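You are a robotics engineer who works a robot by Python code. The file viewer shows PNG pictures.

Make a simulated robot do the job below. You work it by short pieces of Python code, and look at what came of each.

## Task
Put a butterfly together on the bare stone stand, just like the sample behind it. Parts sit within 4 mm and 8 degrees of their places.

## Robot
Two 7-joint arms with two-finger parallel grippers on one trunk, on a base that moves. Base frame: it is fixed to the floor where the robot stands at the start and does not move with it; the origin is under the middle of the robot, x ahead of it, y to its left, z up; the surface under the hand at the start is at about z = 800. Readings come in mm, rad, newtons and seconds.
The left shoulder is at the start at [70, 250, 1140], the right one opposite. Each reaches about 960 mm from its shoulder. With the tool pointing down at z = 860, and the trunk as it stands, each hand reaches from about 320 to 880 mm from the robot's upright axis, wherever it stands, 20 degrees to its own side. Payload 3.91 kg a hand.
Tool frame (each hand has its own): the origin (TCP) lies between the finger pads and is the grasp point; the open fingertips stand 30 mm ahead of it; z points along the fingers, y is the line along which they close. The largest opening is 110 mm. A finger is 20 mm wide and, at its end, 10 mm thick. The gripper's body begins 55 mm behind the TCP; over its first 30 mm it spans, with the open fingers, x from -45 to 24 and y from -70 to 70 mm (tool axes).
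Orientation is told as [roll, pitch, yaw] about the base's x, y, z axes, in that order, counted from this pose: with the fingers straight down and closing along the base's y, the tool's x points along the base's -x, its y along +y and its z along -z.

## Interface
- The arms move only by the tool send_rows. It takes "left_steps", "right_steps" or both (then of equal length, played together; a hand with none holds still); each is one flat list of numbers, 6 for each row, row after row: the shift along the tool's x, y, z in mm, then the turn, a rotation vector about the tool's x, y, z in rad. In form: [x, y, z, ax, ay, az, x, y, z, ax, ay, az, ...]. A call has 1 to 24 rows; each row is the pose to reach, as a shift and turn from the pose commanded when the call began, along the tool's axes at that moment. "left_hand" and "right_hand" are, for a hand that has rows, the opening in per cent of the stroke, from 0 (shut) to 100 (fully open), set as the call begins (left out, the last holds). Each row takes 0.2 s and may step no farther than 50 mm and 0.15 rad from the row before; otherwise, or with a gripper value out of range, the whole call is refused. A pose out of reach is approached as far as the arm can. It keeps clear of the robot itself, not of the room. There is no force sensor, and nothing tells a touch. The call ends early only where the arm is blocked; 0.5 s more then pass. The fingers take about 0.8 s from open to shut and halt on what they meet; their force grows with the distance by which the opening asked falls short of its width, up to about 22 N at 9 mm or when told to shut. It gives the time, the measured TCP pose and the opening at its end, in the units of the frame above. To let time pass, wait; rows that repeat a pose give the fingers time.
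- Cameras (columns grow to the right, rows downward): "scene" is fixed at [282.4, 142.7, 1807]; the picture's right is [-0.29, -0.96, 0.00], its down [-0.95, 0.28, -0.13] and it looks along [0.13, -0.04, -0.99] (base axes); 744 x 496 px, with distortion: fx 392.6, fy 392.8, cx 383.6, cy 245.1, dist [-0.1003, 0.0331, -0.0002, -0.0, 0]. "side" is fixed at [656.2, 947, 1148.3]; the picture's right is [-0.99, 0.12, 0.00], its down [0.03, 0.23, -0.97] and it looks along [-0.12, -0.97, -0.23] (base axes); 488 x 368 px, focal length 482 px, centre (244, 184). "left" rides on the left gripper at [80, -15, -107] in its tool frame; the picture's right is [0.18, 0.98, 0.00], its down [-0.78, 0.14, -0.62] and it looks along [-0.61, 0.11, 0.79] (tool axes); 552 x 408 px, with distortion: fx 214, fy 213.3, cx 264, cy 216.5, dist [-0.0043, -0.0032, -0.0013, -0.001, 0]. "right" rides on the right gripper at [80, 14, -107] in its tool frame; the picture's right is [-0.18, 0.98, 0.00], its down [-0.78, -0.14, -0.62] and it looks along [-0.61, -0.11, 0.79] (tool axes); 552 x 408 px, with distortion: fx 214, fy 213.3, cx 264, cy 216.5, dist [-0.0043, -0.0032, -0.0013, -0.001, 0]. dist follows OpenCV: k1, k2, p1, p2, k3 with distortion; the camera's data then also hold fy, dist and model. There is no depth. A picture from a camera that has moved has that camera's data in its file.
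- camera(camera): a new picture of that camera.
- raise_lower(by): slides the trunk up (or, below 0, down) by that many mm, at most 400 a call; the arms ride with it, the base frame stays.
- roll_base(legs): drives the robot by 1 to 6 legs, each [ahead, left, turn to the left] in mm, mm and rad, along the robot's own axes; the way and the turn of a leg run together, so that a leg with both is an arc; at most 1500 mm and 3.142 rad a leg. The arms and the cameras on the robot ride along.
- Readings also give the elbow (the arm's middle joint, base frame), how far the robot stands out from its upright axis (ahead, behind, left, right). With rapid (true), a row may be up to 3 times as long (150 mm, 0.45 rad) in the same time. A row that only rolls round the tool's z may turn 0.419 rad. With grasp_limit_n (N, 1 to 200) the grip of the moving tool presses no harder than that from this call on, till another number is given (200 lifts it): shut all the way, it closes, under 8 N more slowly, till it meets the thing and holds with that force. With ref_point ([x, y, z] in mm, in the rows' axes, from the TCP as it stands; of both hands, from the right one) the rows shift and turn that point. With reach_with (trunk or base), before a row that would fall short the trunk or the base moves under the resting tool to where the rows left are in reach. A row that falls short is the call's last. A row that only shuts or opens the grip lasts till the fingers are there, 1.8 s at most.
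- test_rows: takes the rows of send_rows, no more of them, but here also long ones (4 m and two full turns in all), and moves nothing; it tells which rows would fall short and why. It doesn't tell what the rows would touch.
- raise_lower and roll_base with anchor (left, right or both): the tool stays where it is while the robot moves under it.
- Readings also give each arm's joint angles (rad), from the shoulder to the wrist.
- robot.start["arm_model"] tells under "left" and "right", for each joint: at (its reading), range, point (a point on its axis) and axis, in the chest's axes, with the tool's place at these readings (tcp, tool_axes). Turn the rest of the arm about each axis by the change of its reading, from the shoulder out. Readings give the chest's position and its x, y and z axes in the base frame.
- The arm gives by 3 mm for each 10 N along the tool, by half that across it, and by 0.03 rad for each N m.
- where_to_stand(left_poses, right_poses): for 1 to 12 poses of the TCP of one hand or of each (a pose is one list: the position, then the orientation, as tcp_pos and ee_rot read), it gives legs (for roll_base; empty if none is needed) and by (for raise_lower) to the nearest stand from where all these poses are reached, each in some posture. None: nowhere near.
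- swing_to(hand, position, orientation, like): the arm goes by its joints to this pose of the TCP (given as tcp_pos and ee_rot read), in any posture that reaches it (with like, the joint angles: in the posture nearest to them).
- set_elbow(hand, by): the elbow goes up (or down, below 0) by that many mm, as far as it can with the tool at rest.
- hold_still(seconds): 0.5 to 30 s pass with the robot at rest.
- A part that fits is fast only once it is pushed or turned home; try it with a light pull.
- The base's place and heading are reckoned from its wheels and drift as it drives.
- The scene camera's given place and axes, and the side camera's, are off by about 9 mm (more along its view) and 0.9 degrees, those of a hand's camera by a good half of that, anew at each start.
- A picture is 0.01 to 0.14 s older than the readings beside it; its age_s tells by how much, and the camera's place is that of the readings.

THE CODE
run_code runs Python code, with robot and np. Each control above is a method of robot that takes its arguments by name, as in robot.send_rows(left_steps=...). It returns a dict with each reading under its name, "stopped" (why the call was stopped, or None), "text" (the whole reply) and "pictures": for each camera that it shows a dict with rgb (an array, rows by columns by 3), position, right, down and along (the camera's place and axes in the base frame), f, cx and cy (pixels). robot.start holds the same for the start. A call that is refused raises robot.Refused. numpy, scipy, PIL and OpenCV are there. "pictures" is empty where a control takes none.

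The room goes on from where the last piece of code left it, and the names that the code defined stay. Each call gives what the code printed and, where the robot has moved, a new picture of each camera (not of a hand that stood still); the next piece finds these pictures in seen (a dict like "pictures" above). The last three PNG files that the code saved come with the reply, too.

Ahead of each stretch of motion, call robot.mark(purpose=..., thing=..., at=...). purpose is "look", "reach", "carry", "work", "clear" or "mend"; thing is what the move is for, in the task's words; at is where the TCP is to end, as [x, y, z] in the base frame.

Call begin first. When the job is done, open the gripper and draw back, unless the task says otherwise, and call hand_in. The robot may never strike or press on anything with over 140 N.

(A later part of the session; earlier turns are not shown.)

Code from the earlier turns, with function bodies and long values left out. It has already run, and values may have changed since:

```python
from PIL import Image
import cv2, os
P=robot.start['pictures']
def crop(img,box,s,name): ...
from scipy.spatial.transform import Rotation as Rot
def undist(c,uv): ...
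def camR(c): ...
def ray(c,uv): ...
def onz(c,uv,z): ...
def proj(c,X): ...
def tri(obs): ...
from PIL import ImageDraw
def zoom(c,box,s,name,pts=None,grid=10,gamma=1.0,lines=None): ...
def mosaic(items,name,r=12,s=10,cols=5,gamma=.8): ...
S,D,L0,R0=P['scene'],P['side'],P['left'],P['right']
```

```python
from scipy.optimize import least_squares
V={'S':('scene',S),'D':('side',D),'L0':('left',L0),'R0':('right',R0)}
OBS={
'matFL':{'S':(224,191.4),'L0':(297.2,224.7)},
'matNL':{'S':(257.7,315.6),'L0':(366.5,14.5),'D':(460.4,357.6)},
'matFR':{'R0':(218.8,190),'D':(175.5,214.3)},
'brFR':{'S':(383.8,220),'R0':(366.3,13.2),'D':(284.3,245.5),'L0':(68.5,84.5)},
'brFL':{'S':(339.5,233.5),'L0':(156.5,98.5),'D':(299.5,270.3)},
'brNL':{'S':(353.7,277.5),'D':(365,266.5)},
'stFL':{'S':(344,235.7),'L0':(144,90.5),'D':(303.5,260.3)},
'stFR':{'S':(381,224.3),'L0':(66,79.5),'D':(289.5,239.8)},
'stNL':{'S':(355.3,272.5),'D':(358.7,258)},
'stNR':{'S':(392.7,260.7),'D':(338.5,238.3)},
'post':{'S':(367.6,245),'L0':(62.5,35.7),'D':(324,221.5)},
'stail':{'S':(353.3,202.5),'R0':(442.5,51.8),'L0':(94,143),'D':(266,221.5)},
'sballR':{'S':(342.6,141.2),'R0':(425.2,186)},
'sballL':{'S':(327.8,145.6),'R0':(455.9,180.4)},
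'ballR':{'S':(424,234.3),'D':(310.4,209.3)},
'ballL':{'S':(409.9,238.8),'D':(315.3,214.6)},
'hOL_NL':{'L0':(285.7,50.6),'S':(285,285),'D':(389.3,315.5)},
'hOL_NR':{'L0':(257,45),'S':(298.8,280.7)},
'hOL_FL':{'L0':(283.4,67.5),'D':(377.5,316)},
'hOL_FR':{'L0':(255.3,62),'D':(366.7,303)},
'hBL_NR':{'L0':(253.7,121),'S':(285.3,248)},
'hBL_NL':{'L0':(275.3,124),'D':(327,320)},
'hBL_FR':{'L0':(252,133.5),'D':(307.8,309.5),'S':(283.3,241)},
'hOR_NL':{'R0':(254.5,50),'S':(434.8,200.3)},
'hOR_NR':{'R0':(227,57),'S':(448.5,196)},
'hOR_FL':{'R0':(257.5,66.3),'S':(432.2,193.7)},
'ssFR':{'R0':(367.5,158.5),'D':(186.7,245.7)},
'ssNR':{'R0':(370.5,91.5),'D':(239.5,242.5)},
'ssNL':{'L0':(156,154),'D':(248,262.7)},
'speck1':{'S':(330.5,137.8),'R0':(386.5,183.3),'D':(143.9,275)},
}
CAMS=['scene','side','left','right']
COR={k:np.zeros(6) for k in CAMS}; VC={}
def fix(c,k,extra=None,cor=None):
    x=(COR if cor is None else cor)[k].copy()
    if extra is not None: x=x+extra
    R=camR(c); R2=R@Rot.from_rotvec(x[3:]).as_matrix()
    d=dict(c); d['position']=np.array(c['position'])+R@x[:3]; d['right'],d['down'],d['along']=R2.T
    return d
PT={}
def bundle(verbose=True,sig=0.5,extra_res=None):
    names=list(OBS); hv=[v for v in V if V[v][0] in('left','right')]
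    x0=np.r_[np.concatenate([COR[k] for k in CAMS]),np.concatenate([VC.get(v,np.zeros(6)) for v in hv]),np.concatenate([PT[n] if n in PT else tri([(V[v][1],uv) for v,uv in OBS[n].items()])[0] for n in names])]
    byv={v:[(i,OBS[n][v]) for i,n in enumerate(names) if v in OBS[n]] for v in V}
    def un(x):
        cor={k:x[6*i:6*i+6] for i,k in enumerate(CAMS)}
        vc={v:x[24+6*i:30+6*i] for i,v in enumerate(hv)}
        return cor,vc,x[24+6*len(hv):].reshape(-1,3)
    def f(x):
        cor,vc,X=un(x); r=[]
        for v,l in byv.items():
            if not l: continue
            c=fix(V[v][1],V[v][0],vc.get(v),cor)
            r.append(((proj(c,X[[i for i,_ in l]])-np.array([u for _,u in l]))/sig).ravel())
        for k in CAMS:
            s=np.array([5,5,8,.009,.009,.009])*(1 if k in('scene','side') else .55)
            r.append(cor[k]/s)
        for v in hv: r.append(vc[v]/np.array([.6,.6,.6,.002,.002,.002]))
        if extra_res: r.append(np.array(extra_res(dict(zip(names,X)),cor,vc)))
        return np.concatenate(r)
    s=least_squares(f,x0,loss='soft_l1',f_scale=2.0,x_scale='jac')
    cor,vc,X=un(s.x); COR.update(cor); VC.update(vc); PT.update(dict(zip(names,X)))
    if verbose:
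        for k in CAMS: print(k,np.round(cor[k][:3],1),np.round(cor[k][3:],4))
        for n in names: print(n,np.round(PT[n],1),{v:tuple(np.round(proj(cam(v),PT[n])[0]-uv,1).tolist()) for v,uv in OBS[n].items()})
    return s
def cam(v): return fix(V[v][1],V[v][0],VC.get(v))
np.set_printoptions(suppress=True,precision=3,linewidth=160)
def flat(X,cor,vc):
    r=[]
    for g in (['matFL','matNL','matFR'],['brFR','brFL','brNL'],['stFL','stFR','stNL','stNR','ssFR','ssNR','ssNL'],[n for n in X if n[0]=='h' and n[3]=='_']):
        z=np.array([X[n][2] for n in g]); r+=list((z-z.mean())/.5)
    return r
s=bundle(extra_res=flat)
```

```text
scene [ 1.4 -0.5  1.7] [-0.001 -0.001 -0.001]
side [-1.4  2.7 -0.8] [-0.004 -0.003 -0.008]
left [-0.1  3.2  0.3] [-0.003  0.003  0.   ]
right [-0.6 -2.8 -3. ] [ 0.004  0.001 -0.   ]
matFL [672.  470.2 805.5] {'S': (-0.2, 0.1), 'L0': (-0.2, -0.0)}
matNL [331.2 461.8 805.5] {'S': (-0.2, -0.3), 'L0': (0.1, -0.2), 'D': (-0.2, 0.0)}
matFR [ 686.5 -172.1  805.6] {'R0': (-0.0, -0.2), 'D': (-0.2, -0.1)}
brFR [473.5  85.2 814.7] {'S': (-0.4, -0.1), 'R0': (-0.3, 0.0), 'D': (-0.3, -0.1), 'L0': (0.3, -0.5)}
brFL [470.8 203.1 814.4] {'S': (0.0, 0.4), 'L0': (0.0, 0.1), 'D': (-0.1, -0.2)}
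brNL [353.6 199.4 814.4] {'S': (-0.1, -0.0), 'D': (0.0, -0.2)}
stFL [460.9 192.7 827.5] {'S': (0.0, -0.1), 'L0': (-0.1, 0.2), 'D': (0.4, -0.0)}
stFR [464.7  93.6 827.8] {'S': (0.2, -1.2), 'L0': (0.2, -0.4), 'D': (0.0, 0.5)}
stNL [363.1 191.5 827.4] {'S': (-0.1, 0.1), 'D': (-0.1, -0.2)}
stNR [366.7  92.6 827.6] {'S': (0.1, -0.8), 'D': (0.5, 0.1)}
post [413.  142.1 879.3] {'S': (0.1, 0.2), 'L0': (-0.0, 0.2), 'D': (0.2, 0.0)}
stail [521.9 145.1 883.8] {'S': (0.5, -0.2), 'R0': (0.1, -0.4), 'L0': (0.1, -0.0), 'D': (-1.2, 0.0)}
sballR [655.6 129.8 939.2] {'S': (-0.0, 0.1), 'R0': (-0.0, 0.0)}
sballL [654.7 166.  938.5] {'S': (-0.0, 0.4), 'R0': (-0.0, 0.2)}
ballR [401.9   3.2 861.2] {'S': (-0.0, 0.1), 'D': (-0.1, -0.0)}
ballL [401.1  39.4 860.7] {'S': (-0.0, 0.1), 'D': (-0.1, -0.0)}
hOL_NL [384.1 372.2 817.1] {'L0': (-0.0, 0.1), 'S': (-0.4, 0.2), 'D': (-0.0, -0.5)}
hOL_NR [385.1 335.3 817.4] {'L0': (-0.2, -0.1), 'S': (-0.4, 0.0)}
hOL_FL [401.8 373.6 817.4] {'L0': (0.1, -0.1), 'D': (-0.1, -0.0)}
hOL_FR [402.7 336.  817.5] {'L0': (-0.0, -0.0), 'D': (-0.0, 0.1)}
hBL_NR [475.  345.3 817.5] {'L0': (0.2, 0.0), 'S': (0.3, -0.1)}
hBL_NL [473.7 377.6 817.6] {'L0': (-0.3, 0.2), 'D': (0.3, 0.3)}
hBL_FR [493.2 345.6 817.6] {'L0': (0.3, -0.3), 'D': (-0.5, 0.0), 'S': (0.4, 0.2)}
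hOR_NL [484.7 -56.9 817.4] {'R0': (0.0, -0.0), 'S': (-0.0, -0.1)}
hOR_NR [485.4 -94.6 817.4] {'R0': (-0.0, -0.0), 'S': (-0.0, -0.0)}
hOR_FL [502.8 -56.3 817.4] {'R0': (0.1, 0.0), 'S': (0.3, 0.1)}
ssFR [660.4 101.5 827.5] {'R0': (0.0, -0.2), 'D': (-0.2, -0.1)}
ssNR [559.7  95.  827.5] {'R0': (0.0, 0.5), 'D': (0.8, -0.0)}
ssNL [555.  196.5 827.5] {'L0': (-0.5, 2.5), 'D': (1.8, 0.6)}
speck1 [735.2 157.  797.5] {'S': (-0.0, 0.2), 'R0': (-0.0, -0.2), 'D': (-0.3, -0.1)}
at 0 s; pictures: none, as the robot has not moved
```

```python
cS,cD,cL,cR=[cam(v) for v in('S','D','L0','R0')]
zl=[(256,868),(220,881),(184,896),(153,916),(131,939),(118,964),(112,990),(113,1015),(121,1037),(142,1053),(177,1051),(213,1038),(245,1021),(275,1004),(302,986),(326,966)]
zd=[(457,348),(452,301),(441,259),(422,220),(386,188),(347,164),(301,146),(256,131),(207,126),(160,132),(135,167),(133,211),(144,255),(160,295)]
uz=lambda p,box,s:np.array([p[0]/s-.5+box[0],p[1]/s-.5+box[1]])
W=[]
for a,b in zip(zl,zd):
    X,e=tri([(cL,uz(a,(0,0),4)),(cD,uz(b,(160,155),9))]); W.append(X); print(X.round(1),e)
W=np.array(W); n=np.linalg.svd(W-W.mean(0))[2][2]; print(n,np.degrees(np.arcsin(abs(n[2]))))
zl=[(252,836),(217,845),(181,848),(149,845),(123,835),(101,818),(86,797),(79,773),(81,748),(93,724),(114,705),(144,691),(179,687)]
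zd=[(522,355),(523,321),(529,288),(546,259),(574,237),(609,225),(647,221),(685,228),(720,240),(753,261),(780,287),(795,318),(796,350)]
W2=[]
for a,b in zip(zl,zd):
    X,e=tri([(cL,uz(a,(0,0),4)),(cD,uz(b,(160,155),9))]); W2.append(X); print(X.round(1),e)
W2=np.array(W2); n=np.linalg.svd(W2-W2.mean(0))[2][2]; print(n,np.degrees(np.arcsin(abs(n[2]))))
def onplane(c,uv,p0,n):
    d=ray(c,uv); p=np.array(c['position']); return p+d*(((np.array(p0)-p)@n)/(d@n))[:,None]
yaw=np.radians(1.35); ex=np.array([np.cos(yaw),np.sin(yaw),0]); ey=np.array([-np.sin(yaw),np.cos(yaw),0]); ez=np.array([0,0,1.])
print('sample side', onplane(cD,[(266,221.5),(216,254),(216,234.5),(182.5,226),(195.5,226),(235,226),(187,228.3)],[610,147.3,0],ey))
print('body tail',tri([(cS,(286.3,96)),(cD,(42.2,292.3))]))
print('body head hole',tri([(cS,(297.8,138)),(cD,(132,279.5)),(cR,(438.7,189))]))
print('slot ends',onz(cD,[(81.8,285.5),(94.3,284.8),(105.2,284.2),(120.2,283.4)],826))
zoom(R0,(395,150,470,245),12,'a.png',gamma=.8,grid=5)
```

```text
[616.4 105.1 928.4] [array([ 0.4, -0.6]), array([-0.3, -0.4])]
[616.9  99.  936.5] [array([ 0.4, -0.6]), array([-0.3, -0.4])]
[618.7  92.3 943.7] [array([ 0.4, -0.6]), array([-0.3, -0.4])]
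[622.3  86.6 950.7] [array([ 0.5, -0.7]), array([-0.3, -0.5])]
[629.2  80.9 956.1] [array([ 0.4, -0.5]), array([-0.2, -0.4])]
[637.   77.  960.5] [array([ 0.5, -0.6]), array([-0.2, -0.4])]
[646.2  73.8 963.9] [array([ 0.6, -0.7]), array([-0.3, -0.5])]
[655.4  72.5 967. ] [array([ 0.6, -0.8]), array([-0.3, -0.5])]
[665.3  71.5 968.1] [array([ 0.7, -0.9]), array([-0.3, -0.6])]
[674.8  73.3 967.3] [array([ 0.6, -0.7]), array([-0.3, -0.5])]
[679.9  78.1 961.2] [array([ 0.6, -0.8]), array([-0.3, -0.6])]
[680.5  84.5 953.6] [array([ 0.6, -0.8]), array([-0.3, -0.6])]
[678.4  91.  946. ] [array([ 0.6, -0.8]), array([-0.4, -0.6])]
[675.3  98.  939.2] [array([ 0.5, -0.8]), array([-0.3, -0.6])]
[ 0.019 -0.745 -0.666] 41.795176961132206
[603.3 107.4 927. ] [array([ 0.3, -0.5]), array([-0.2, -0.3])]
[603.1 101.2 933. ] [array([ 0.6, -0.9]), array([-0.4, -0.6])]
[601.4  94.7 938.3] [array([ 0.7, -1. ]), array([-0.5, -0.6])]
[597.5  90.3 943.1] [array([ 0.7, -0.9]), array([-0.4, -0.6])]
[591.5  88.1 946.8] [array([ 0.5, -0.7]), array([-0.3, -0.5])]
[584.1  86.5 948.7] [array([ 0.5, -0.6]), array([-0.3, -0.4])]
[576.2  86.3 949.2] [array([ 0.4, -0.5]), array([-0.2, -0.3])]
[568.5  86.8 947.7] [array([ 0.4, -0.6]), array([-0.3, -0.3])]
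[561.3  88.6 945.3] [array([ 0.3, -0.4]), array([-0.2, -0.2])]
[554.9  91.7 941.4] [array([ 0.3, -0.4]), array([-0.2, -0.2])]
[550.   96.2 937.1] [array([ 0.4, -0.6]), array([-0.3, -0.3])]
[547.4 101.1 931.7] [array([ 0.3, -0.5]), array([-0.2, -0.3])]
[547.8 106.5 926.3] [array([ 0.3, -0.4]), array([-0.2, -0.3])]
[-0.012  0.729  0.684] 43.172913245131205
sample side [[519.834 145.175 883.772]
 [608.85  147.273 827.01 ]
 [608.603 147.267 863.406]
 [666.463 148.631 881.424]
 [644.112 148.104 880.508]
 [575.078 146.477 877.678]
 [658.832 148.451 876.929]]
body tail (array([880.926, 241.009, 813.771]), [array([0.2, 0.5]), array([-0.9, -0.4])])
body head hole (array([746.134, 239.562, 827.469]), [array([0.1, 0.5]), array([-0.6, -0.3]), array([-0.1,  0.1])])
slot ends [[818.397 251.191 826.   ]
 [800.132 250.69  826.   ]
 [784.09  250.286 826.   ]
 [761.839 249.82  826.   ]]
at 0 s; pictures: a.png
```

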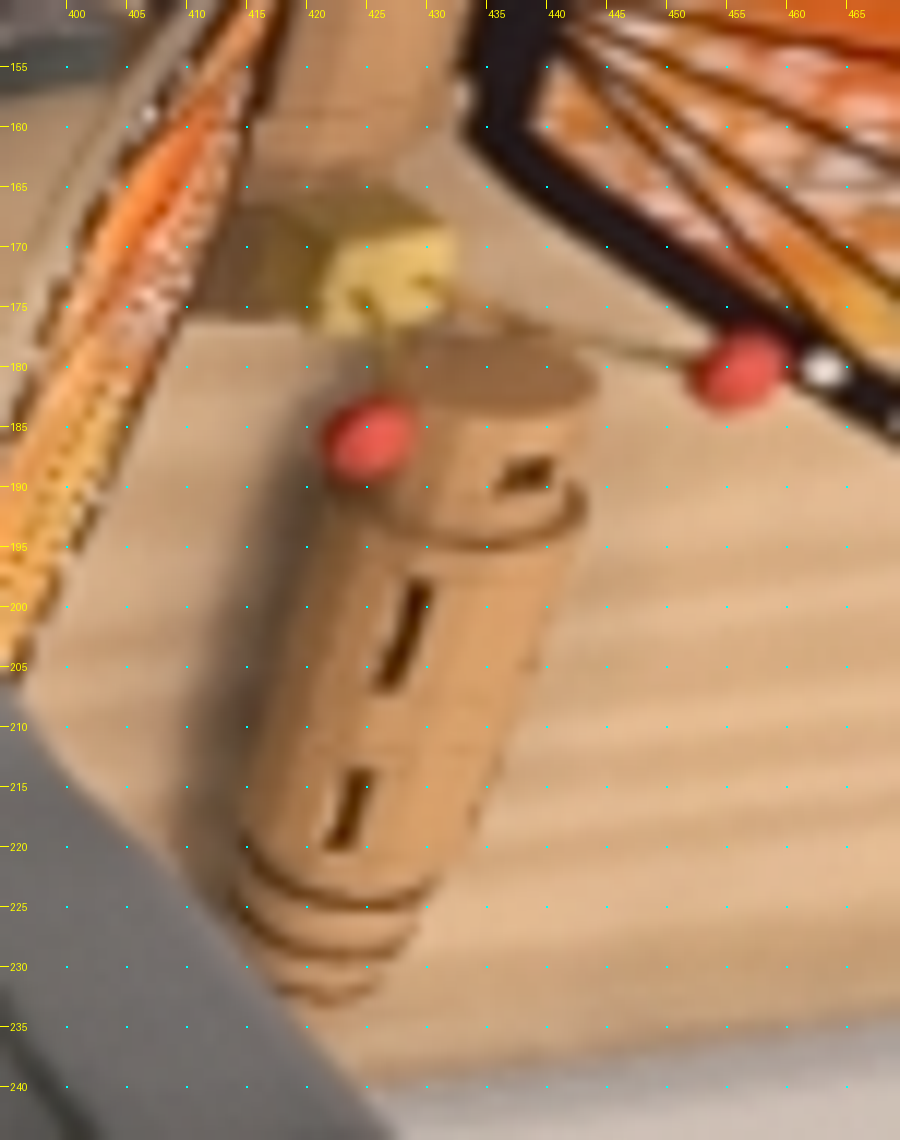

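```python
from scipy.interpolate import CubicSpline, PchipInterpolator
from scipy.spatial.transform import Slerp
D0=np.diag([-1.,1,-1])
def RT(roll=0,pitch=0,yaw=0): return Rot.from_euler('xyz',[roll,pitch,yaw]).as_matrix()@D0
def RD(roll=0,pitch=0,yaw=0): return RT(*np.radians([roll,pitch,yaw]))
def rpy(R): return Rot.from_matrix(R@D0).as_euler('xyz')
def meas(r,h): return np.array(r[h+'_tcp_pos'],float),RT(*r[h+'_ee_rot'])
CMD={h:(np.array(robot.start[h+'_tcp_pos'],float),RT(0,0,0)) for h in('left','right')}
LAST=robot.start
def rows_for(h,poses,base=None):
    p0,R0_=base or CMD[h]; out=[]
    for p,R in poses: out+=list(R0_.T@(np.array(p)-p0))+list(Rot.from_matrix(R0_.T@R).as_rotvec())
    return [float(v) for v in out]
def path(h,wps,n=None,vmax=42,wmax=.135,ease=True,start=None):
    P_=[start or CMD[h]]+[(np.array(p,float),R) for p,R in wps]
    d=[max(np.linalg.norm(b[0]-a[0])/vmax,Rot.from_matrix(a[1].T@b[1]).magnitude()/wmax,1e-3) for a,b in zip(P_,P_[1:])]
    t=np.r_[0,np.cumsum(d)]
    sp=PchipInterpolator(t,np.array([p for p,_ in P_])); sl=Slerp(t,Rot.from_matrix([R for _,R in P_]))
    N=n or max(2,int(np.ceil(t[-1]))+(1 if ease else 0))
    while True:
        w=np.ones(N)
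        if ease and N>=3: w[0]=.6; w[-1]=.45
        u=np.clip(np.cumsum(w)/w.sum()*t[-1],0,t[-1])
        out=[(sp(x),sl(x).as_matrix()) for x in u]
        q=[P_[0]]+out
        if all(np.linalg.norm(b[0]-a[0])<49 and Rot.from_matrix(a[1].T@b[1]).magnitude()<.148 for a,b in zip(q,q[1:])): return out
        N+=1
def show(r):
    for h in('left','right'):
        p,R=meas(r,h); pc,Rc=CMD[h]
        print(h,p,np.degrees(r[h+'_ee_rot']).round(2),'w',r[h+'_gripper_width'],'meas-cmd',(p-pc).round(1),np.degrees(Rot.from_matrix(R@Rc.T).as_rotvec()).round(2),'q',r[h+'_joint angles'])
    print('stopped',r['stopped'],'t',r['clock'],'chest',r['chest position'])
def send(poses,grip={},**kw):
    global LAST
    a={}
    for h,ps in poses.items():
        a[h+'_steps']=rows_for(h,ps)
        if h in grip: a[h+'_hand']=grip[h]
    r=robot.send_rows(**a,**kw)
    for h,ps in poses.items(): CMD[h]=ps[-1]
    LAST=r; show(r)
    if r['stopped']: print(r['text'])
    return r
def test(h,poses): 
    r=robot.test_rows(**{h+'_steps':rows_for(h,poses)}); print(r['text']); return r
print('table back edge',onz(cD,[(0,329),(52,250),(106,170)],799.5))
print('table front edge',onz(cS,[(340,291.5),(498,246)],799.5))
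test('left',[([540,340,1052],RD(0,0,-45)),([640,315,1045],RD(0,0,-90)),([740,280,1020],RD(0,0,-135)),([792,240,930],RD(0,0,-179)),([792,240,835],RD(0,0,-179)),([792,240,1000],RD(0,0,-179)),([640,300,1030],RD(0,0,-120)),([480,220,1000],RD(0,0,-60)),([413,142,940],RD(0,0,1)),([413,142,898],RD(0,0,1))])
zoom(S,(390,30,500,170),8,'a.png',gamma=.8)
zoom(D,(190,0,400,190),5,'b.png',gamma=.7)
```

```text
table back edge [[ 914.199  320.913  799.5  ]
 [ 921.714   24.283  799.5  ]
 [ 936.62  -746.497  799.5  ]]
table front edge [[ 330.167  243.538  799.5  ]
 [ 325.176 -182.216  799.5  ]]
every row is in reach
at 0 s; pictures: scene, side, a.png, b.png
```

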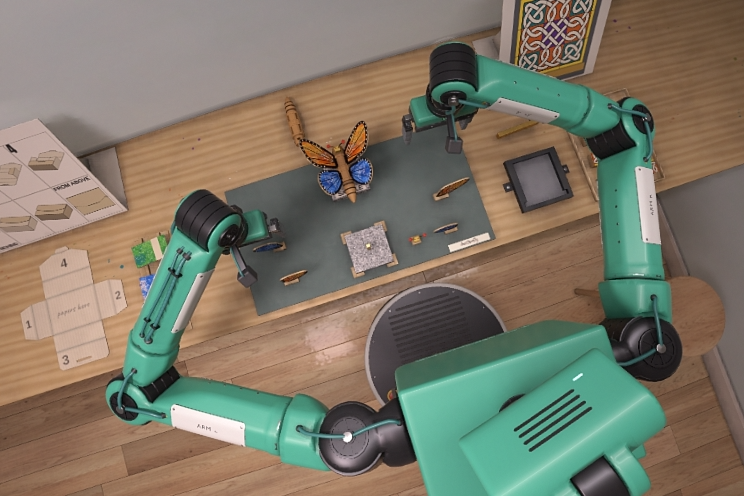

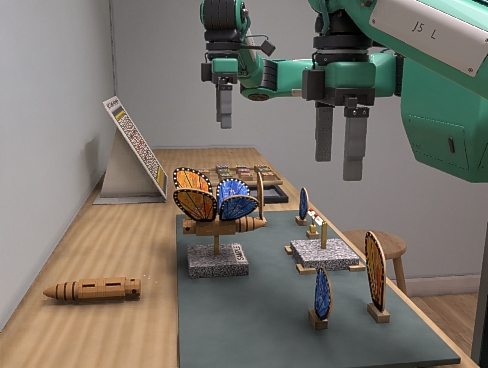

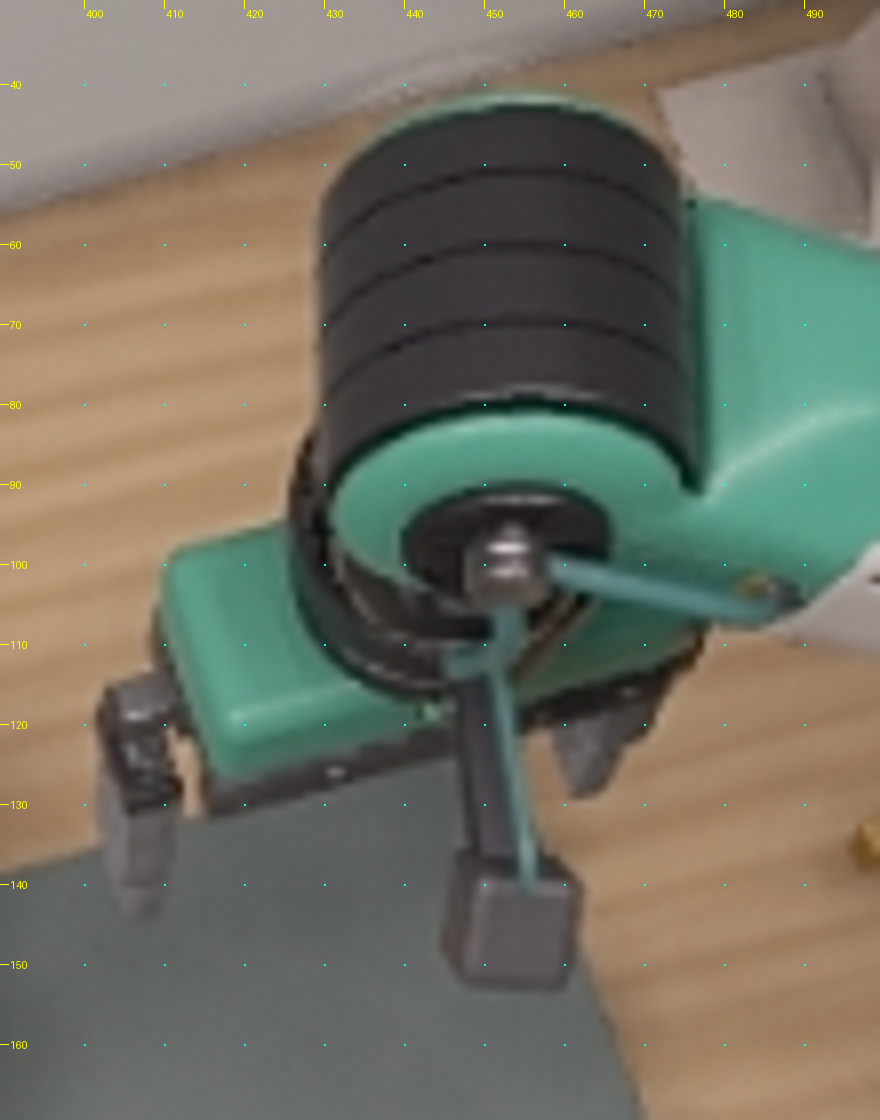

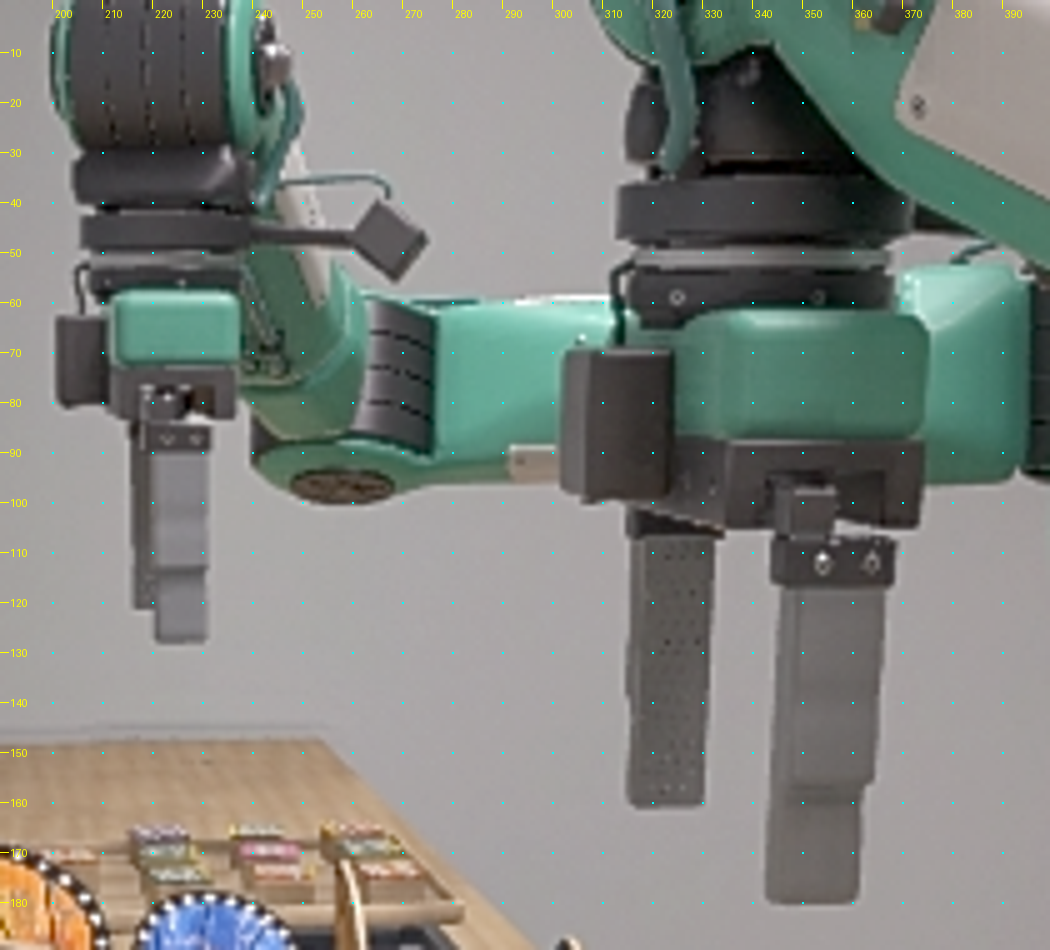

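```python
for h in('left','right'):
    p,R=meas(robot.start,h)
    tips=np.array([[x,y,30] for y in(-55,55,65) for x in(-10,10)])@R.T+p
    print(h,proj(cD,tips).round(1).tolist())
p,R=meas(robot.start,'right')
print((onplane(cD,[(275.3,47.3),(268.5,55.7),(266.3,39),(259.5,47.5)],p+R@[80,14,-107],np.array([0,1.,0]))-p)@R)
ims=[]
for h,c in(('left',cL),('right',cR)):
    p,R=meas(robot.start,h)
    L=[]
    for s_ in(-1,1):
        L.append(proj(c,np.array([[10,55*s_,-20],[10,55*s_,30],[-10,55*s_,30],[-10,55*s_,-20]])@R.T+p))
        L.append(proj(c,np.array([[10,55*s_,30],[10,65*s_,30],[10,65*s_,10]])@R.T+p))
    zoom(c,(120,150,440,270),4.5,'a.png' if h=='left' else 'b.png',lines=L,gamma=.6)
```

```text
left [[318.6, 159.3], [332.5, 159.0], [343.7, 176.3], [360.1, 176.0], [346.5, 178.2], [363.1, 177.8]]
right [[219.1, 120.7], [228.1, 120.6], [223.0, 126.7], [233.1, 126.6], [223.4, 127.3], [233.6, 127.2]]
[[  99.429   13.969 -123.798]
 [  85.842   14.005 -107.358]
 [  80.844   13.903 -139.596]
 [  67.3     13.939 -123.099]]
at 0 s; pictures: a.png, b.png
```

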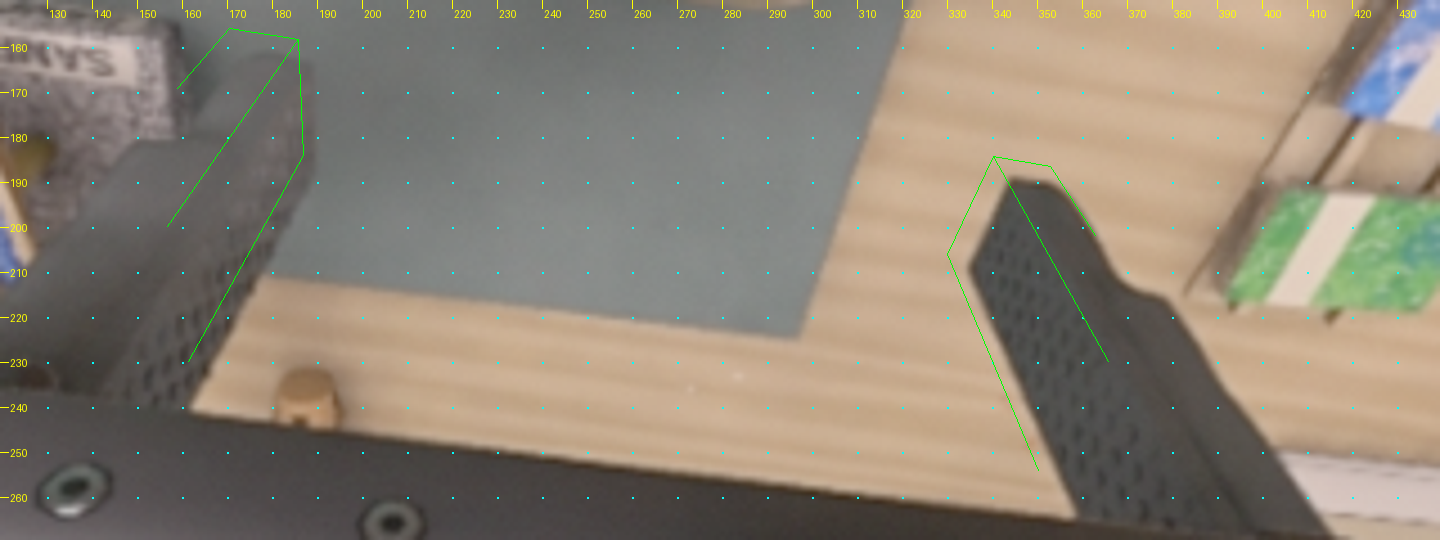

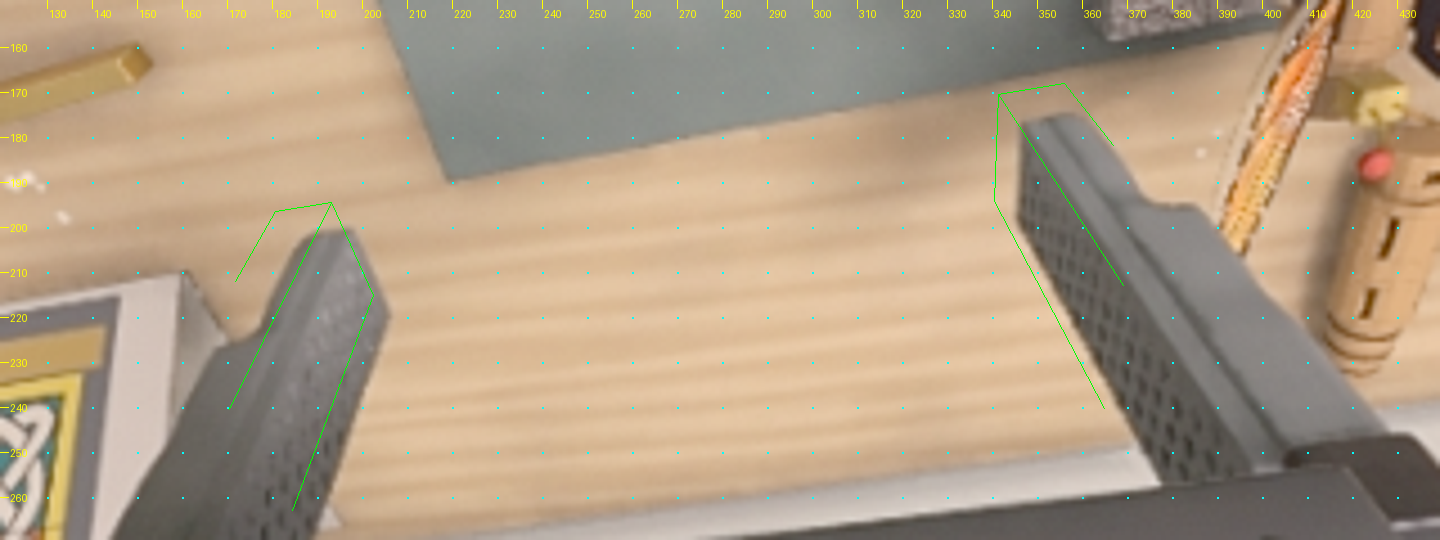

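```python
robot.mark(purpose='reach',thing='butterfly body',at=[792,240,835])
ps=path('left',[([545,345,1050],RD(0,0,-45)),([640,318,1040],RD(0,0,-92))])
print(len(ps))
r=send({'left':ps},{'left':62})
print(r['pictures'].keys()); print(r['text'])
```

```text
13
left [ 637.9  315.1 1040.4] [ -0.06  -0.29 -91.62] w 68.6 meas-cmd [-2.1 -2.9  0.4] [-0.28  0.07  0.38] q [1.543, 0.843, -1.288, 1.566, 1.55, -1.829, -0.883]
right [ 574.2  -58.1 1065. ] [-0.17  0.11  0.06] w 110.1 meas-cmd [ 0.1 -0.3  0.1] [-0.17  0.11  0.06] q [1.503, 0.38, -1.171, 1.667, -1.604, 1.95, -1.874]
stopped None t 3.7 chest [5.7, 1.3, 1139.5]
dict_keys([])
clock: 3.7
left_tcp_pos: [637.9, 315.1, 1040.4]
left_ee_rot: [-0.001, -0.005, -1.599]
left_gripper_width: 68.6
left_joint angles: [1.543, 0.843, -1.288, 1.566, 1.55, -1.829, -0.883]
left_elbow: [353.2, 535.5, 1138.5]
right_tcp_pos: [574.2, -58.1, 1065.0]
right_ee_rot: [-0.003, 0.002, 0.001]
right_gripper_width: 110.1
right_joint angles: [1.503, 0.38, -1.171, 1.667, -1.604, 1.95, -1.874]
right_elbow: [446.7, -379.8, 1123.9]
left joints allow a turn about the tool's z of: [2.094, -3.84]
trunk travel left (down, up): [-575.0, 365.0]
robot x, y, heading: [4.0, 1.1, 0.0]
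stands out: [695.0, 290.0, 618.0, 459.0]
chest position: [5.7, 1.3, 1139.5]
chest axes: [[1.0, 0.0, -0.0044], [0.0, 1.0, -0.0009], [0.0044, 0.0009, 1.0]]
at 4 s; pictures: scene, left, side
```

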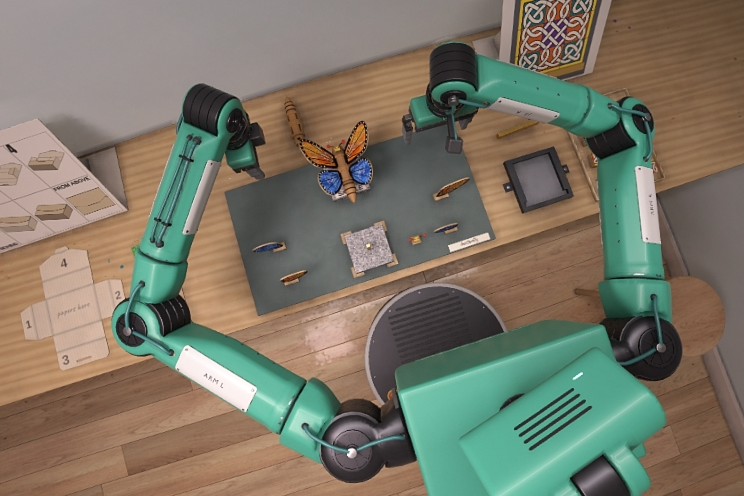

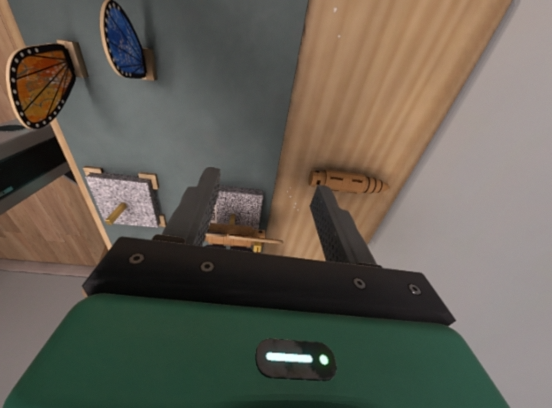

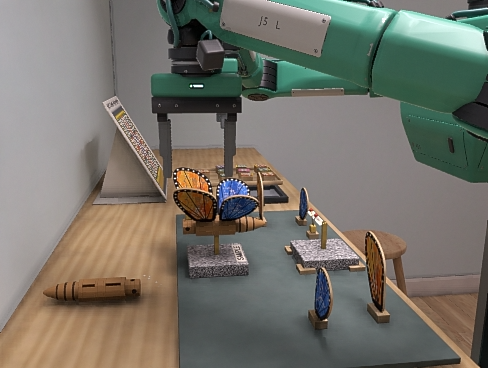

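```python
READ={'L0':robot.start,'R0':robot.start}; PIC={}
def keep(name,h):
    V[name]=(h,seen[h]); READ[name]=LAST; PIC[name]=dict(seen)
    p,R=meas(LAST,h); c=seen[h]
    print(name,'mount',(np.array(c['position'])-p)@R,(R.T@camR(c)).T.round(4).tolist(),c['age_s'])
keep('L1','left')
for i in range(2):
    q=robot.camera(camera='left'); print(q['text'][:200]); c=q['pictures']['left']; print(c['position'],c['right'],c['along'])
print(seen['left']['position'],seen['left']['right'])
c=cam('L1')
names=[n for n in PT if 0<proj(c,PT[n])[0][0]<552 and 0<proj(c,PT[n])[0][1]<250]
zoom(c,(70,155,190,240),11,'a.png',pts=proj(c,[PT[n] for n in names]),gamma=.6,grid=5)
zoom(c,(0,0,170,135),8,'b.png',pts=proj(c,[PT[n] for n in names]),gamma=.6)
zoom(c,(190,155,400,262),7,'c.png',pts=proj(c,[PT[n] for n in names]),gamma=.6)
```

```text
L1 mount [  81.629  -13.329 -106.396] [[0.1772, 0.9842, -0.0015], [-0.7765, 0.1388, -0.6146], [-0.6047, 0.1101, 0.7888]] 0.05
taken
[ 627.   397.6 1146.4] [ 0.989  0.149 -0.   ] [ 0.092 -0.612 -0.786]
taken
[ 627.   397.6 1146.4] [ 0.989  0.149 -0.   ] [ 0.092 -0.612 -0.786]
[ 627.   397.6 1146.4] [ 0.989  0.149 -0.   ]
at 4 s; pictures: a.png, b.png, c.png
```

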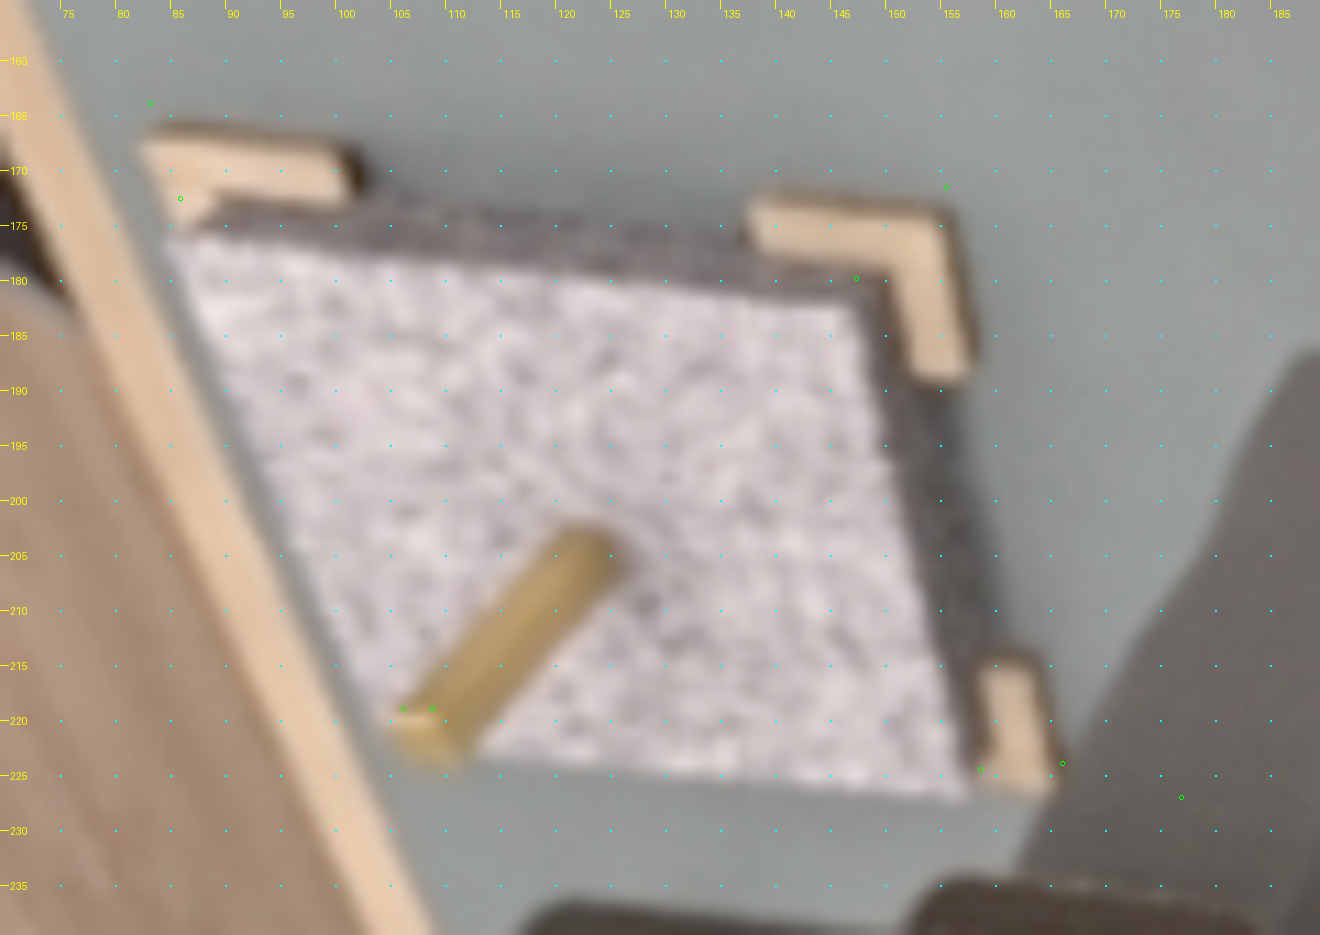

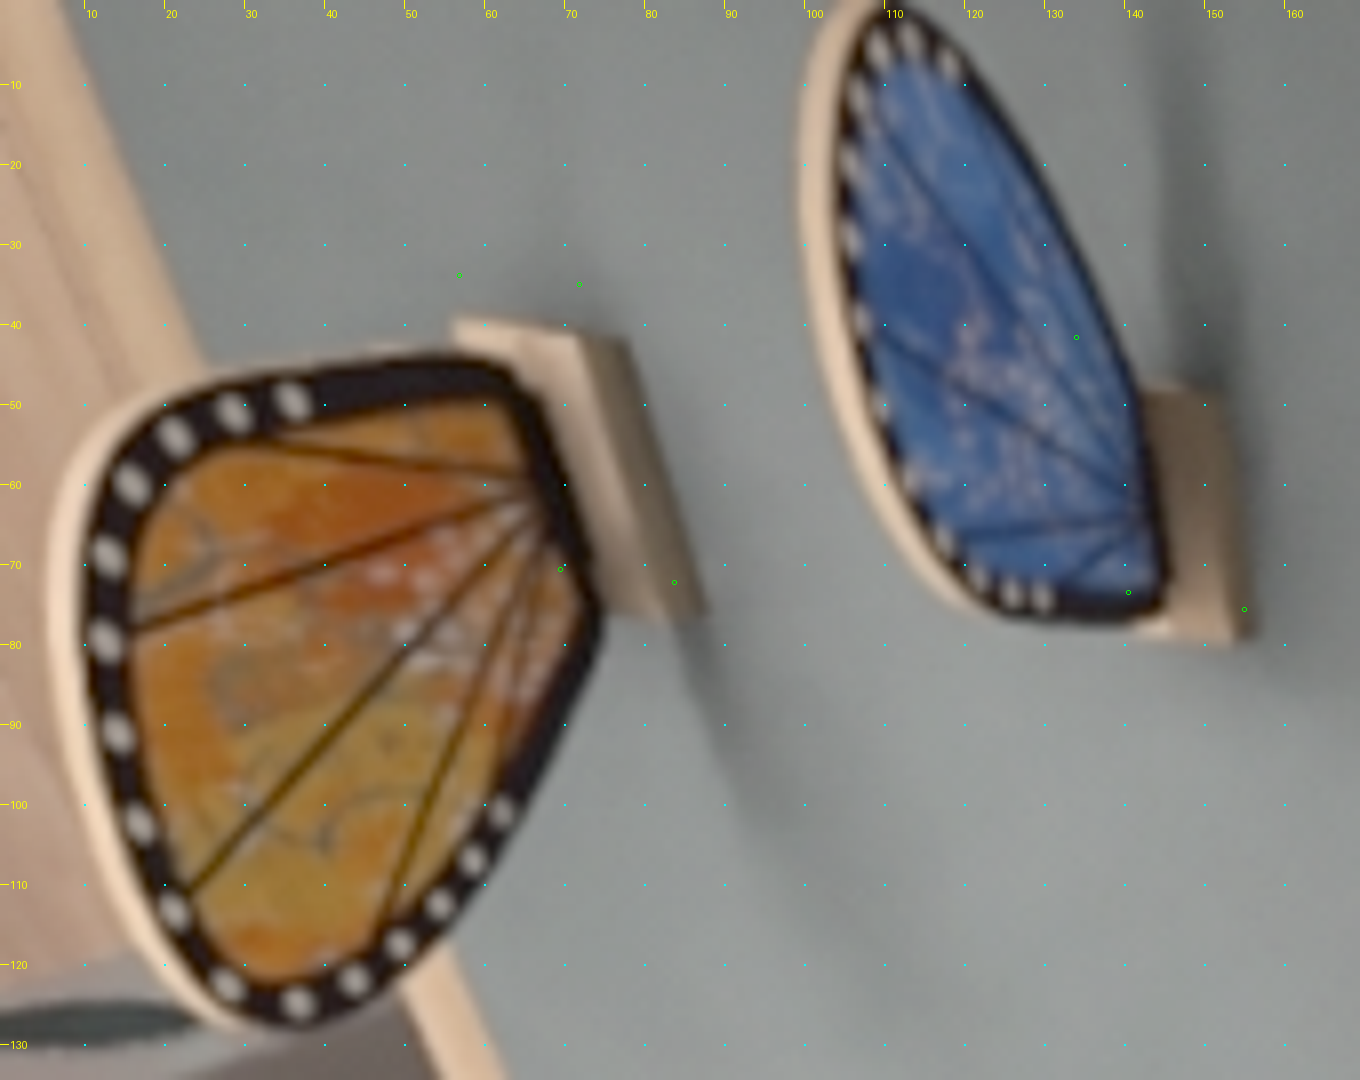

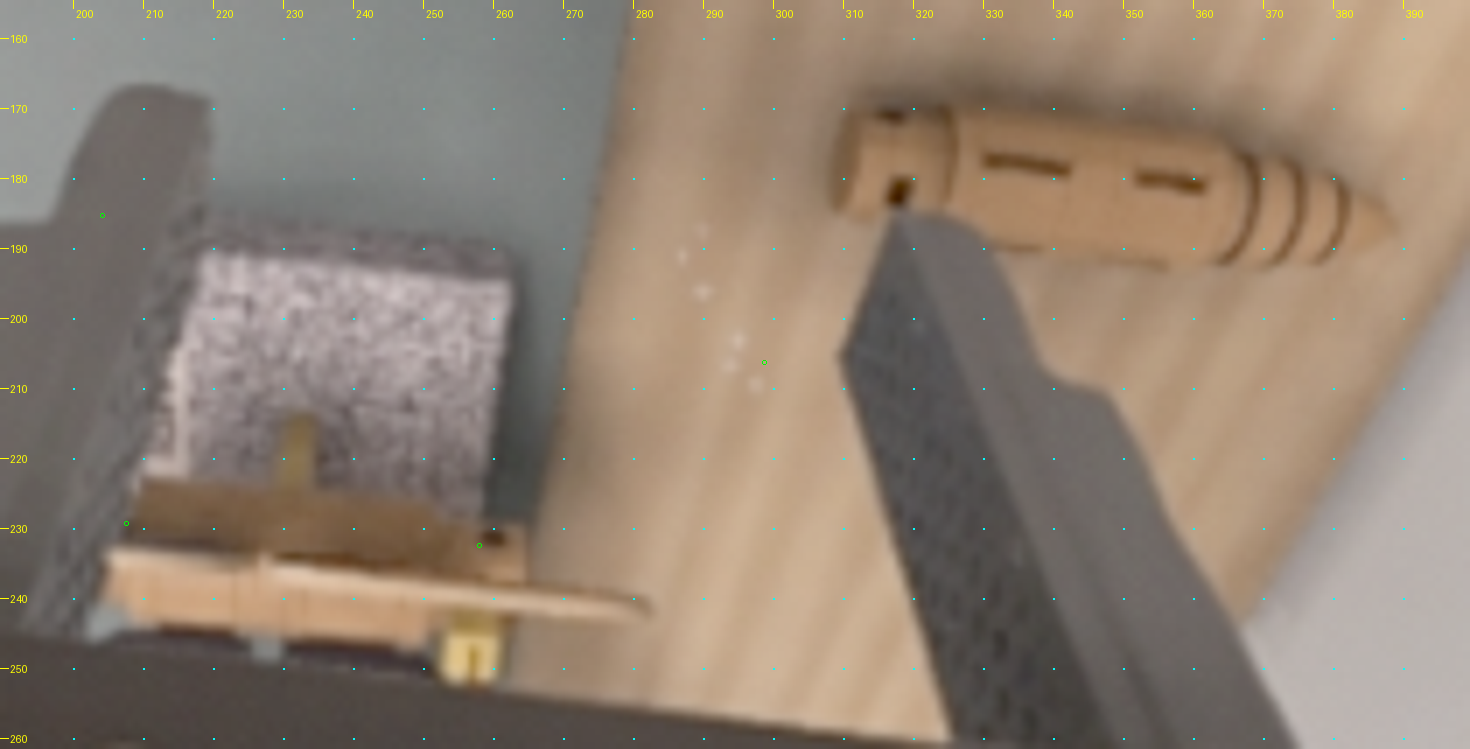

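```python
MP={'left':np.array([80,-15,-107.]),'right':np.array([80,14,-107.])}
for v in('L0','R0'):
    h=V[v][0]; p,R=meas(READ[v],h); print((R.T@camR(V[v][1])).T.round(4).tolist())
def mountR(h):
    return Rot.from_matrix([meas(READ[v],h)[1].T@camR(V[v][1]) for v in READ if V[v][0]==h]).mean().as_matrix()
MR={h:mountR(h) for h in MP}
def fuse(v):
    h,c=V[v]; p,R=meas(READ[v],h); d=dict(c)
    if 'raw' not in c:
        d['raw']=np.array(c['position']); d['position']=.5*(np.array(c['position'])+p+R@MP[h]); V[v]=(h,d)
for v in READ: fuse(v)
def toolcam(h,cor=None):
    c=dict(P[h]); c['position']=MP[h]; c['right'],c['down'],c['along']=MR[h].T
    return fix(c,h,None,cor)
def toolpose(v):
    h=V[v][0]; c=cam(v); t=toolcam(h); R=camR(c)@camR(t).T
    return c['position']-R@t['position'],R
def add(v,d):
    for n,uv in d.items(): OBS.setdefault(n,{})[v]=uv
add('L1',{'brNL':(82,167.3),'brFL':(154.7,174.6),'brFR':(165.3,226.8),'stNL':(84.3,176),'stFL':(146.6,182.5),'stFR':(157.5,227.3),'post':(108.3,222.3),
'hOL_NL':(55.8,39),'hOL_FL':(71.3,41.4),'hOL_FR':(83,77.7),'hBL_FR':(153.7,80),'speck1':(297.4,209.4)})
OBS['ssFL']={'L1':(262.5,194.8),'D':(189,266.3)}
del OBS['ssNL']
OBS['btail']={'S':(286.3,96),'D':(42.2,292.3),'L1':(389.7,187)}
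OBS['bhole']={'S':(297.8,138),'D':(132,279.5),'R0':(438.2,189),'L1':(317.9,181.9)}
OBS['sl1']={'D':(120.2,283.4),'L1':(329.8,177.3)}
OBS['sl2']={'D':(105.2,284.2),'L1':(342.5,178.7)}
OBS['sl3']={'D':(94.3,284.8),'L1':(351.7,179.9)}
OBS['sl4']={'D':(81.8,285.5),'L1':(361.9,181.1)}
FT={'left':[((0,-55,30),(189.4,174.8)),((0,55,30),(339,199)),((0,34.2,30),(313,195.2))],'right':[((0,-55,30),(201.8,209.7)),((0,55,30),(345.6,187.7))]}
GROUPS=[['matFL','matNL','matFR'],['brFR','brFL','brNL'],['stFL','stFR','stNL','stNR','ssFR','ssNR','ssFL'],[n for n in OBS if n[0]=='h' and n[3]=='_']]
def flat(X,cor,vc):
    r=[]
    for g in GROUPS:
        z=np.array([X[n][2] for n in g]); r+=list((z-z.mean())/.5)
    for h in FT:
        r+=list((proj(toolcam(h,cor),[a for a,b in FT[h]])-np.array([b for a,b in FT[h]])).ravel()/.6)
    return r
s=bundle(extra_res=flat)
for h in FT: print(proj(toolcam(h),[a for a,b in FT[h]])-np.array([b for a,b in FT[h]]))
print(VC)
```

```text
[[0.1799, 0.9837, 0.0001], [-0.7741, 0.1416, -0.6171], [-0.607, 0.111, 0.7869]]
[[-0.1806, 0.9836, -0.0007], [-0.7748, -0.1427, -0.6158], [-0.6058, -0.1107, 0.7879]]
scene [ 0.4 -0.7  5.1] [-0.004  0.004  0.   ]
side [-0.2  0.2  4.2] [-0.007 -0.001 -0.006]
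left [-2.6  1.1  3.1] [0.003 0.003 0.002]
right [-4.7 -6.3 -3.8] [0.005 0.    0.001]
matFL [667.  465.3 804.5] {'S': (-0.1, 0.4), 'L0': (-0.2, 0.3)}
matNL [328.6 458.  804.6] {'S': (-0.2, -0.3), 'L0': (0.1, -0.3), 'D': (-0.3, 0.1)}
matFR [ 682.1 -174.3  804.5] {'R0': (-0.0, -0.2), 'D': (-0.2, -0.1)}
brFR [470.   82.7 813.6] {'S': (-0.4, -0.1), 'R0': (-0.2, 0.1), 'D': (-0.3, -0.1), 'L0': (0.2, -0.4), 'L1': (-0.1, -0.0)}
brFL [467.5 200.3 813.4] {'S': (0.0, 0.4), 'L0': (0.0, 0.2), 'D': (0.0, -0.0), 'L1': (-0.1, 0.2)}
brNL [350.5 196.7 813.4] {'S': (-0.1, 0.0), 'D': (0.1, -0.2), 'L1': (0.1, 0.0)}
stFL [457.7 190.2 826.6] {'S': (-0.1, -0.1), 'L0': (0.0, 0.4), 'D': (0.5, 0.1), 'L1': (-0.2, 0.5)}
stFR [461.3  91.4 827. ] {'S': (0.1, -1.2), 'L0': (0.1, -0.4), 'D': (0.1, 0.5), 'L1': (0.1, 0.1)}
stNL [359.8 188.9 826.7] {'S': (-0.1, 0.2), 'D': (0.1, -0.3), 'L1': (0.2, -0.0)}
stNR [363.6  90.3 826.8] {'S': (0.0, -0.7), 'D': (0.5, 0.0)}
post [410.3 139.5 878. ] {'S': (0.2, 0.1), 'L0': (-0.1, 0.2), 'D': (-0.1, 0.2), 'L1': (-0.3, -0.0)}
stail [518.6 142.6 882.4] {'S': (0.4, -0.1), 'R0': (0.3, -0.3), 'L0': (-0.1, 0.0), 'D': (-1.2, 0.4)}
sballR [652.2 127.2 937.3] {'S': (0.0, -0.0), 'R0': (0.0, -0.0)}
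sballL [651.3 163.2 936.8] {'S': (-0.0, 0.3), 'R0': (-0.0, 0.1)}
ballR [398.5   1.1 860. ] {'S': (-0.0, 0.1), 'D': (-0.1, -0.0)}
ballL [397.8  37.2 859.5] {'S': (-0.0, 0.2), 'D': (-0.1, -0.0)}
hOL_NL [381.2 368.8 816.6] {'L0': (0.1, -0.1), 'S': (-0.5, 0.2), 'D': (0.1, -0.6), 'L1': (0.2, 0.1)}
hOL_NR [382.3 331.9 816.8] {'L0': (-0.1, -0.1), 'S': (-0.4, -0.1)}
hOL_FL [398.8 369.4 816.7] {'L0': (-0.3, -0.2), 'D': (-0.2, -0.2), 'L1': (0.1, -0.4)}
hOL_FR [399.8 332.2 816.8] {'L0': (-0.3, -0.1), 'D': (-0.1, -0.0), 'L1': (0.0, -0.3)}
hBL_NR [471.6 341.7 816.8] {'L0': (0.2, 0.1), 'S': (0.3, -0.0)}
hBL_NL [470.5 373.7 816.9] {'L0': (-0.4, 0.4), 'D': (0.5, 0.3)}
hBL_FR [489.8 342.2 817. ] {'L0': (0.4, -0.1), 'D': (-0.1, 0.1), 'S': (0.3, 0.2), 'L1': (0.1, 0.2)}
hOR_NL [481.  -59.1 816.8] {'R0': (0.0, -0.0), 'S': (0.0, -0.1)}
hOR_NR [481.7 -96.7 816.8] {'R0': (-0.0, -0.0), 'S': (-0.0, -0.0)}
hOR_FL [499.  -58.6 816.8] {'R0': (0.1, 0.0), 'S': (0.3, 0.0)}
ssFR [656.6  98.4 826.8] {'R0': (-0.0, -0.1), 'D': (-0.1, -0.0)}
ssNR [556.   92.1 826.7] {'R0': (0.0, 0.5), 'D': (0.9, -0.0)}
speck1 [731.  153.6 797.1] {'S': (-0.0, -0.1), 'R0': (-0.1, -0.2), 'D': (0.1, -0.1), 'L1': (0.2, -0.1)}
ssFL [653.4 195.7 826.9] {'L1': (0.0, 0.1), 'D': (0.0, 0.3)}
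btail [876.4 237.2 813.5] {'S': (0.0, 0.0), 'D': (-0.2, -0.1), 'L1': (-0.2, -0.1)}
bhole [741.9 235.1 826.8] {'S': (0.3, 0.2), 'D': (0.0, -0.2), 'R0': (-0.0, -0.0), 'L1': (0.2, -0.2)}
sl1 [758.7 245.5 825.7] {'D': (-0.1, -0.0), 'L1': (-0.1, -0.1)}
sl2 [780.8 246.1 825.8] {'D': (-0.0, -0.0), 'L1': (-0.0, -0.0)}
sl3 [796.9 246.2 825.7] {'D': (-0.0, -0.0), 'L1': (-0.0, -0.0)}
sl4 [815.1 246.5 825.6] {'D': (0.0, 0.0), 'L1': (0.0, 0.0)}
[[ 0.235  0.799]
 [-0.024 -0.007]
 [-0.401 -0.331]]
[[-0.048  0.072]
 [-0.209 -0.164]]
{'L0': array([-0.355, -0.204, -0.391,  0.001, -0.   , -0.   ]), 'R0': array([ 0.173, -0.065, -0.128,  0.001,  0.001,  0.   ]), 'L1': array([ 0.47 , -0.269,  0.043,  0.   ,  0.001,  0.001])}
at 4 s; pictures: none, as the robot has not moved
```

```python
print(toolpose('L1')[0],np.degrees(rpy(toolpose('L1')[1])), toolpose('L0')[0],np.degrees(rpy(toolpose('L0')[1])))
CMD['left']=(np.array([638.3,316,1040.2]),CMD['left'][1])
ps=path('left',[([740,280,1015],RD(0,0,-140)),([788,237,915],RD(0,0,-179))])
print(len(ps))
r=send({'left':ps},{'left':55})
```

```text
[ 639.308  316.342 1039.76 ] [  0.074  -0.163 -91.712] [ 464.097  357.71  1053.363] [-0.129  0.09   0.019]
13
left [788.2 235.9 917.3] [  -0.11    0.11 -178.93] w 60.8 meas-cmd [ 0.2 -1.1  2.3] [ 0.12 -0.11  0.07] q [1.466, 0.4, -1.419, 0.887, 1.419, -1.592, -2.648]
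right [ 575.4  -59.7 1065.9] [-0.17  0.11  0.06] w 110.1 meas-cmd [ 1.3 -1.9  1. ] [-0.17  0.11  0.06] q [1.503, 0.38, -1.171, 1.669, -1.604, 1.95, -1.873]
stopped None t 6.8 chest [6.2, 0.8, 1139.6]
at 7 s; pictures: scene, left, side
```

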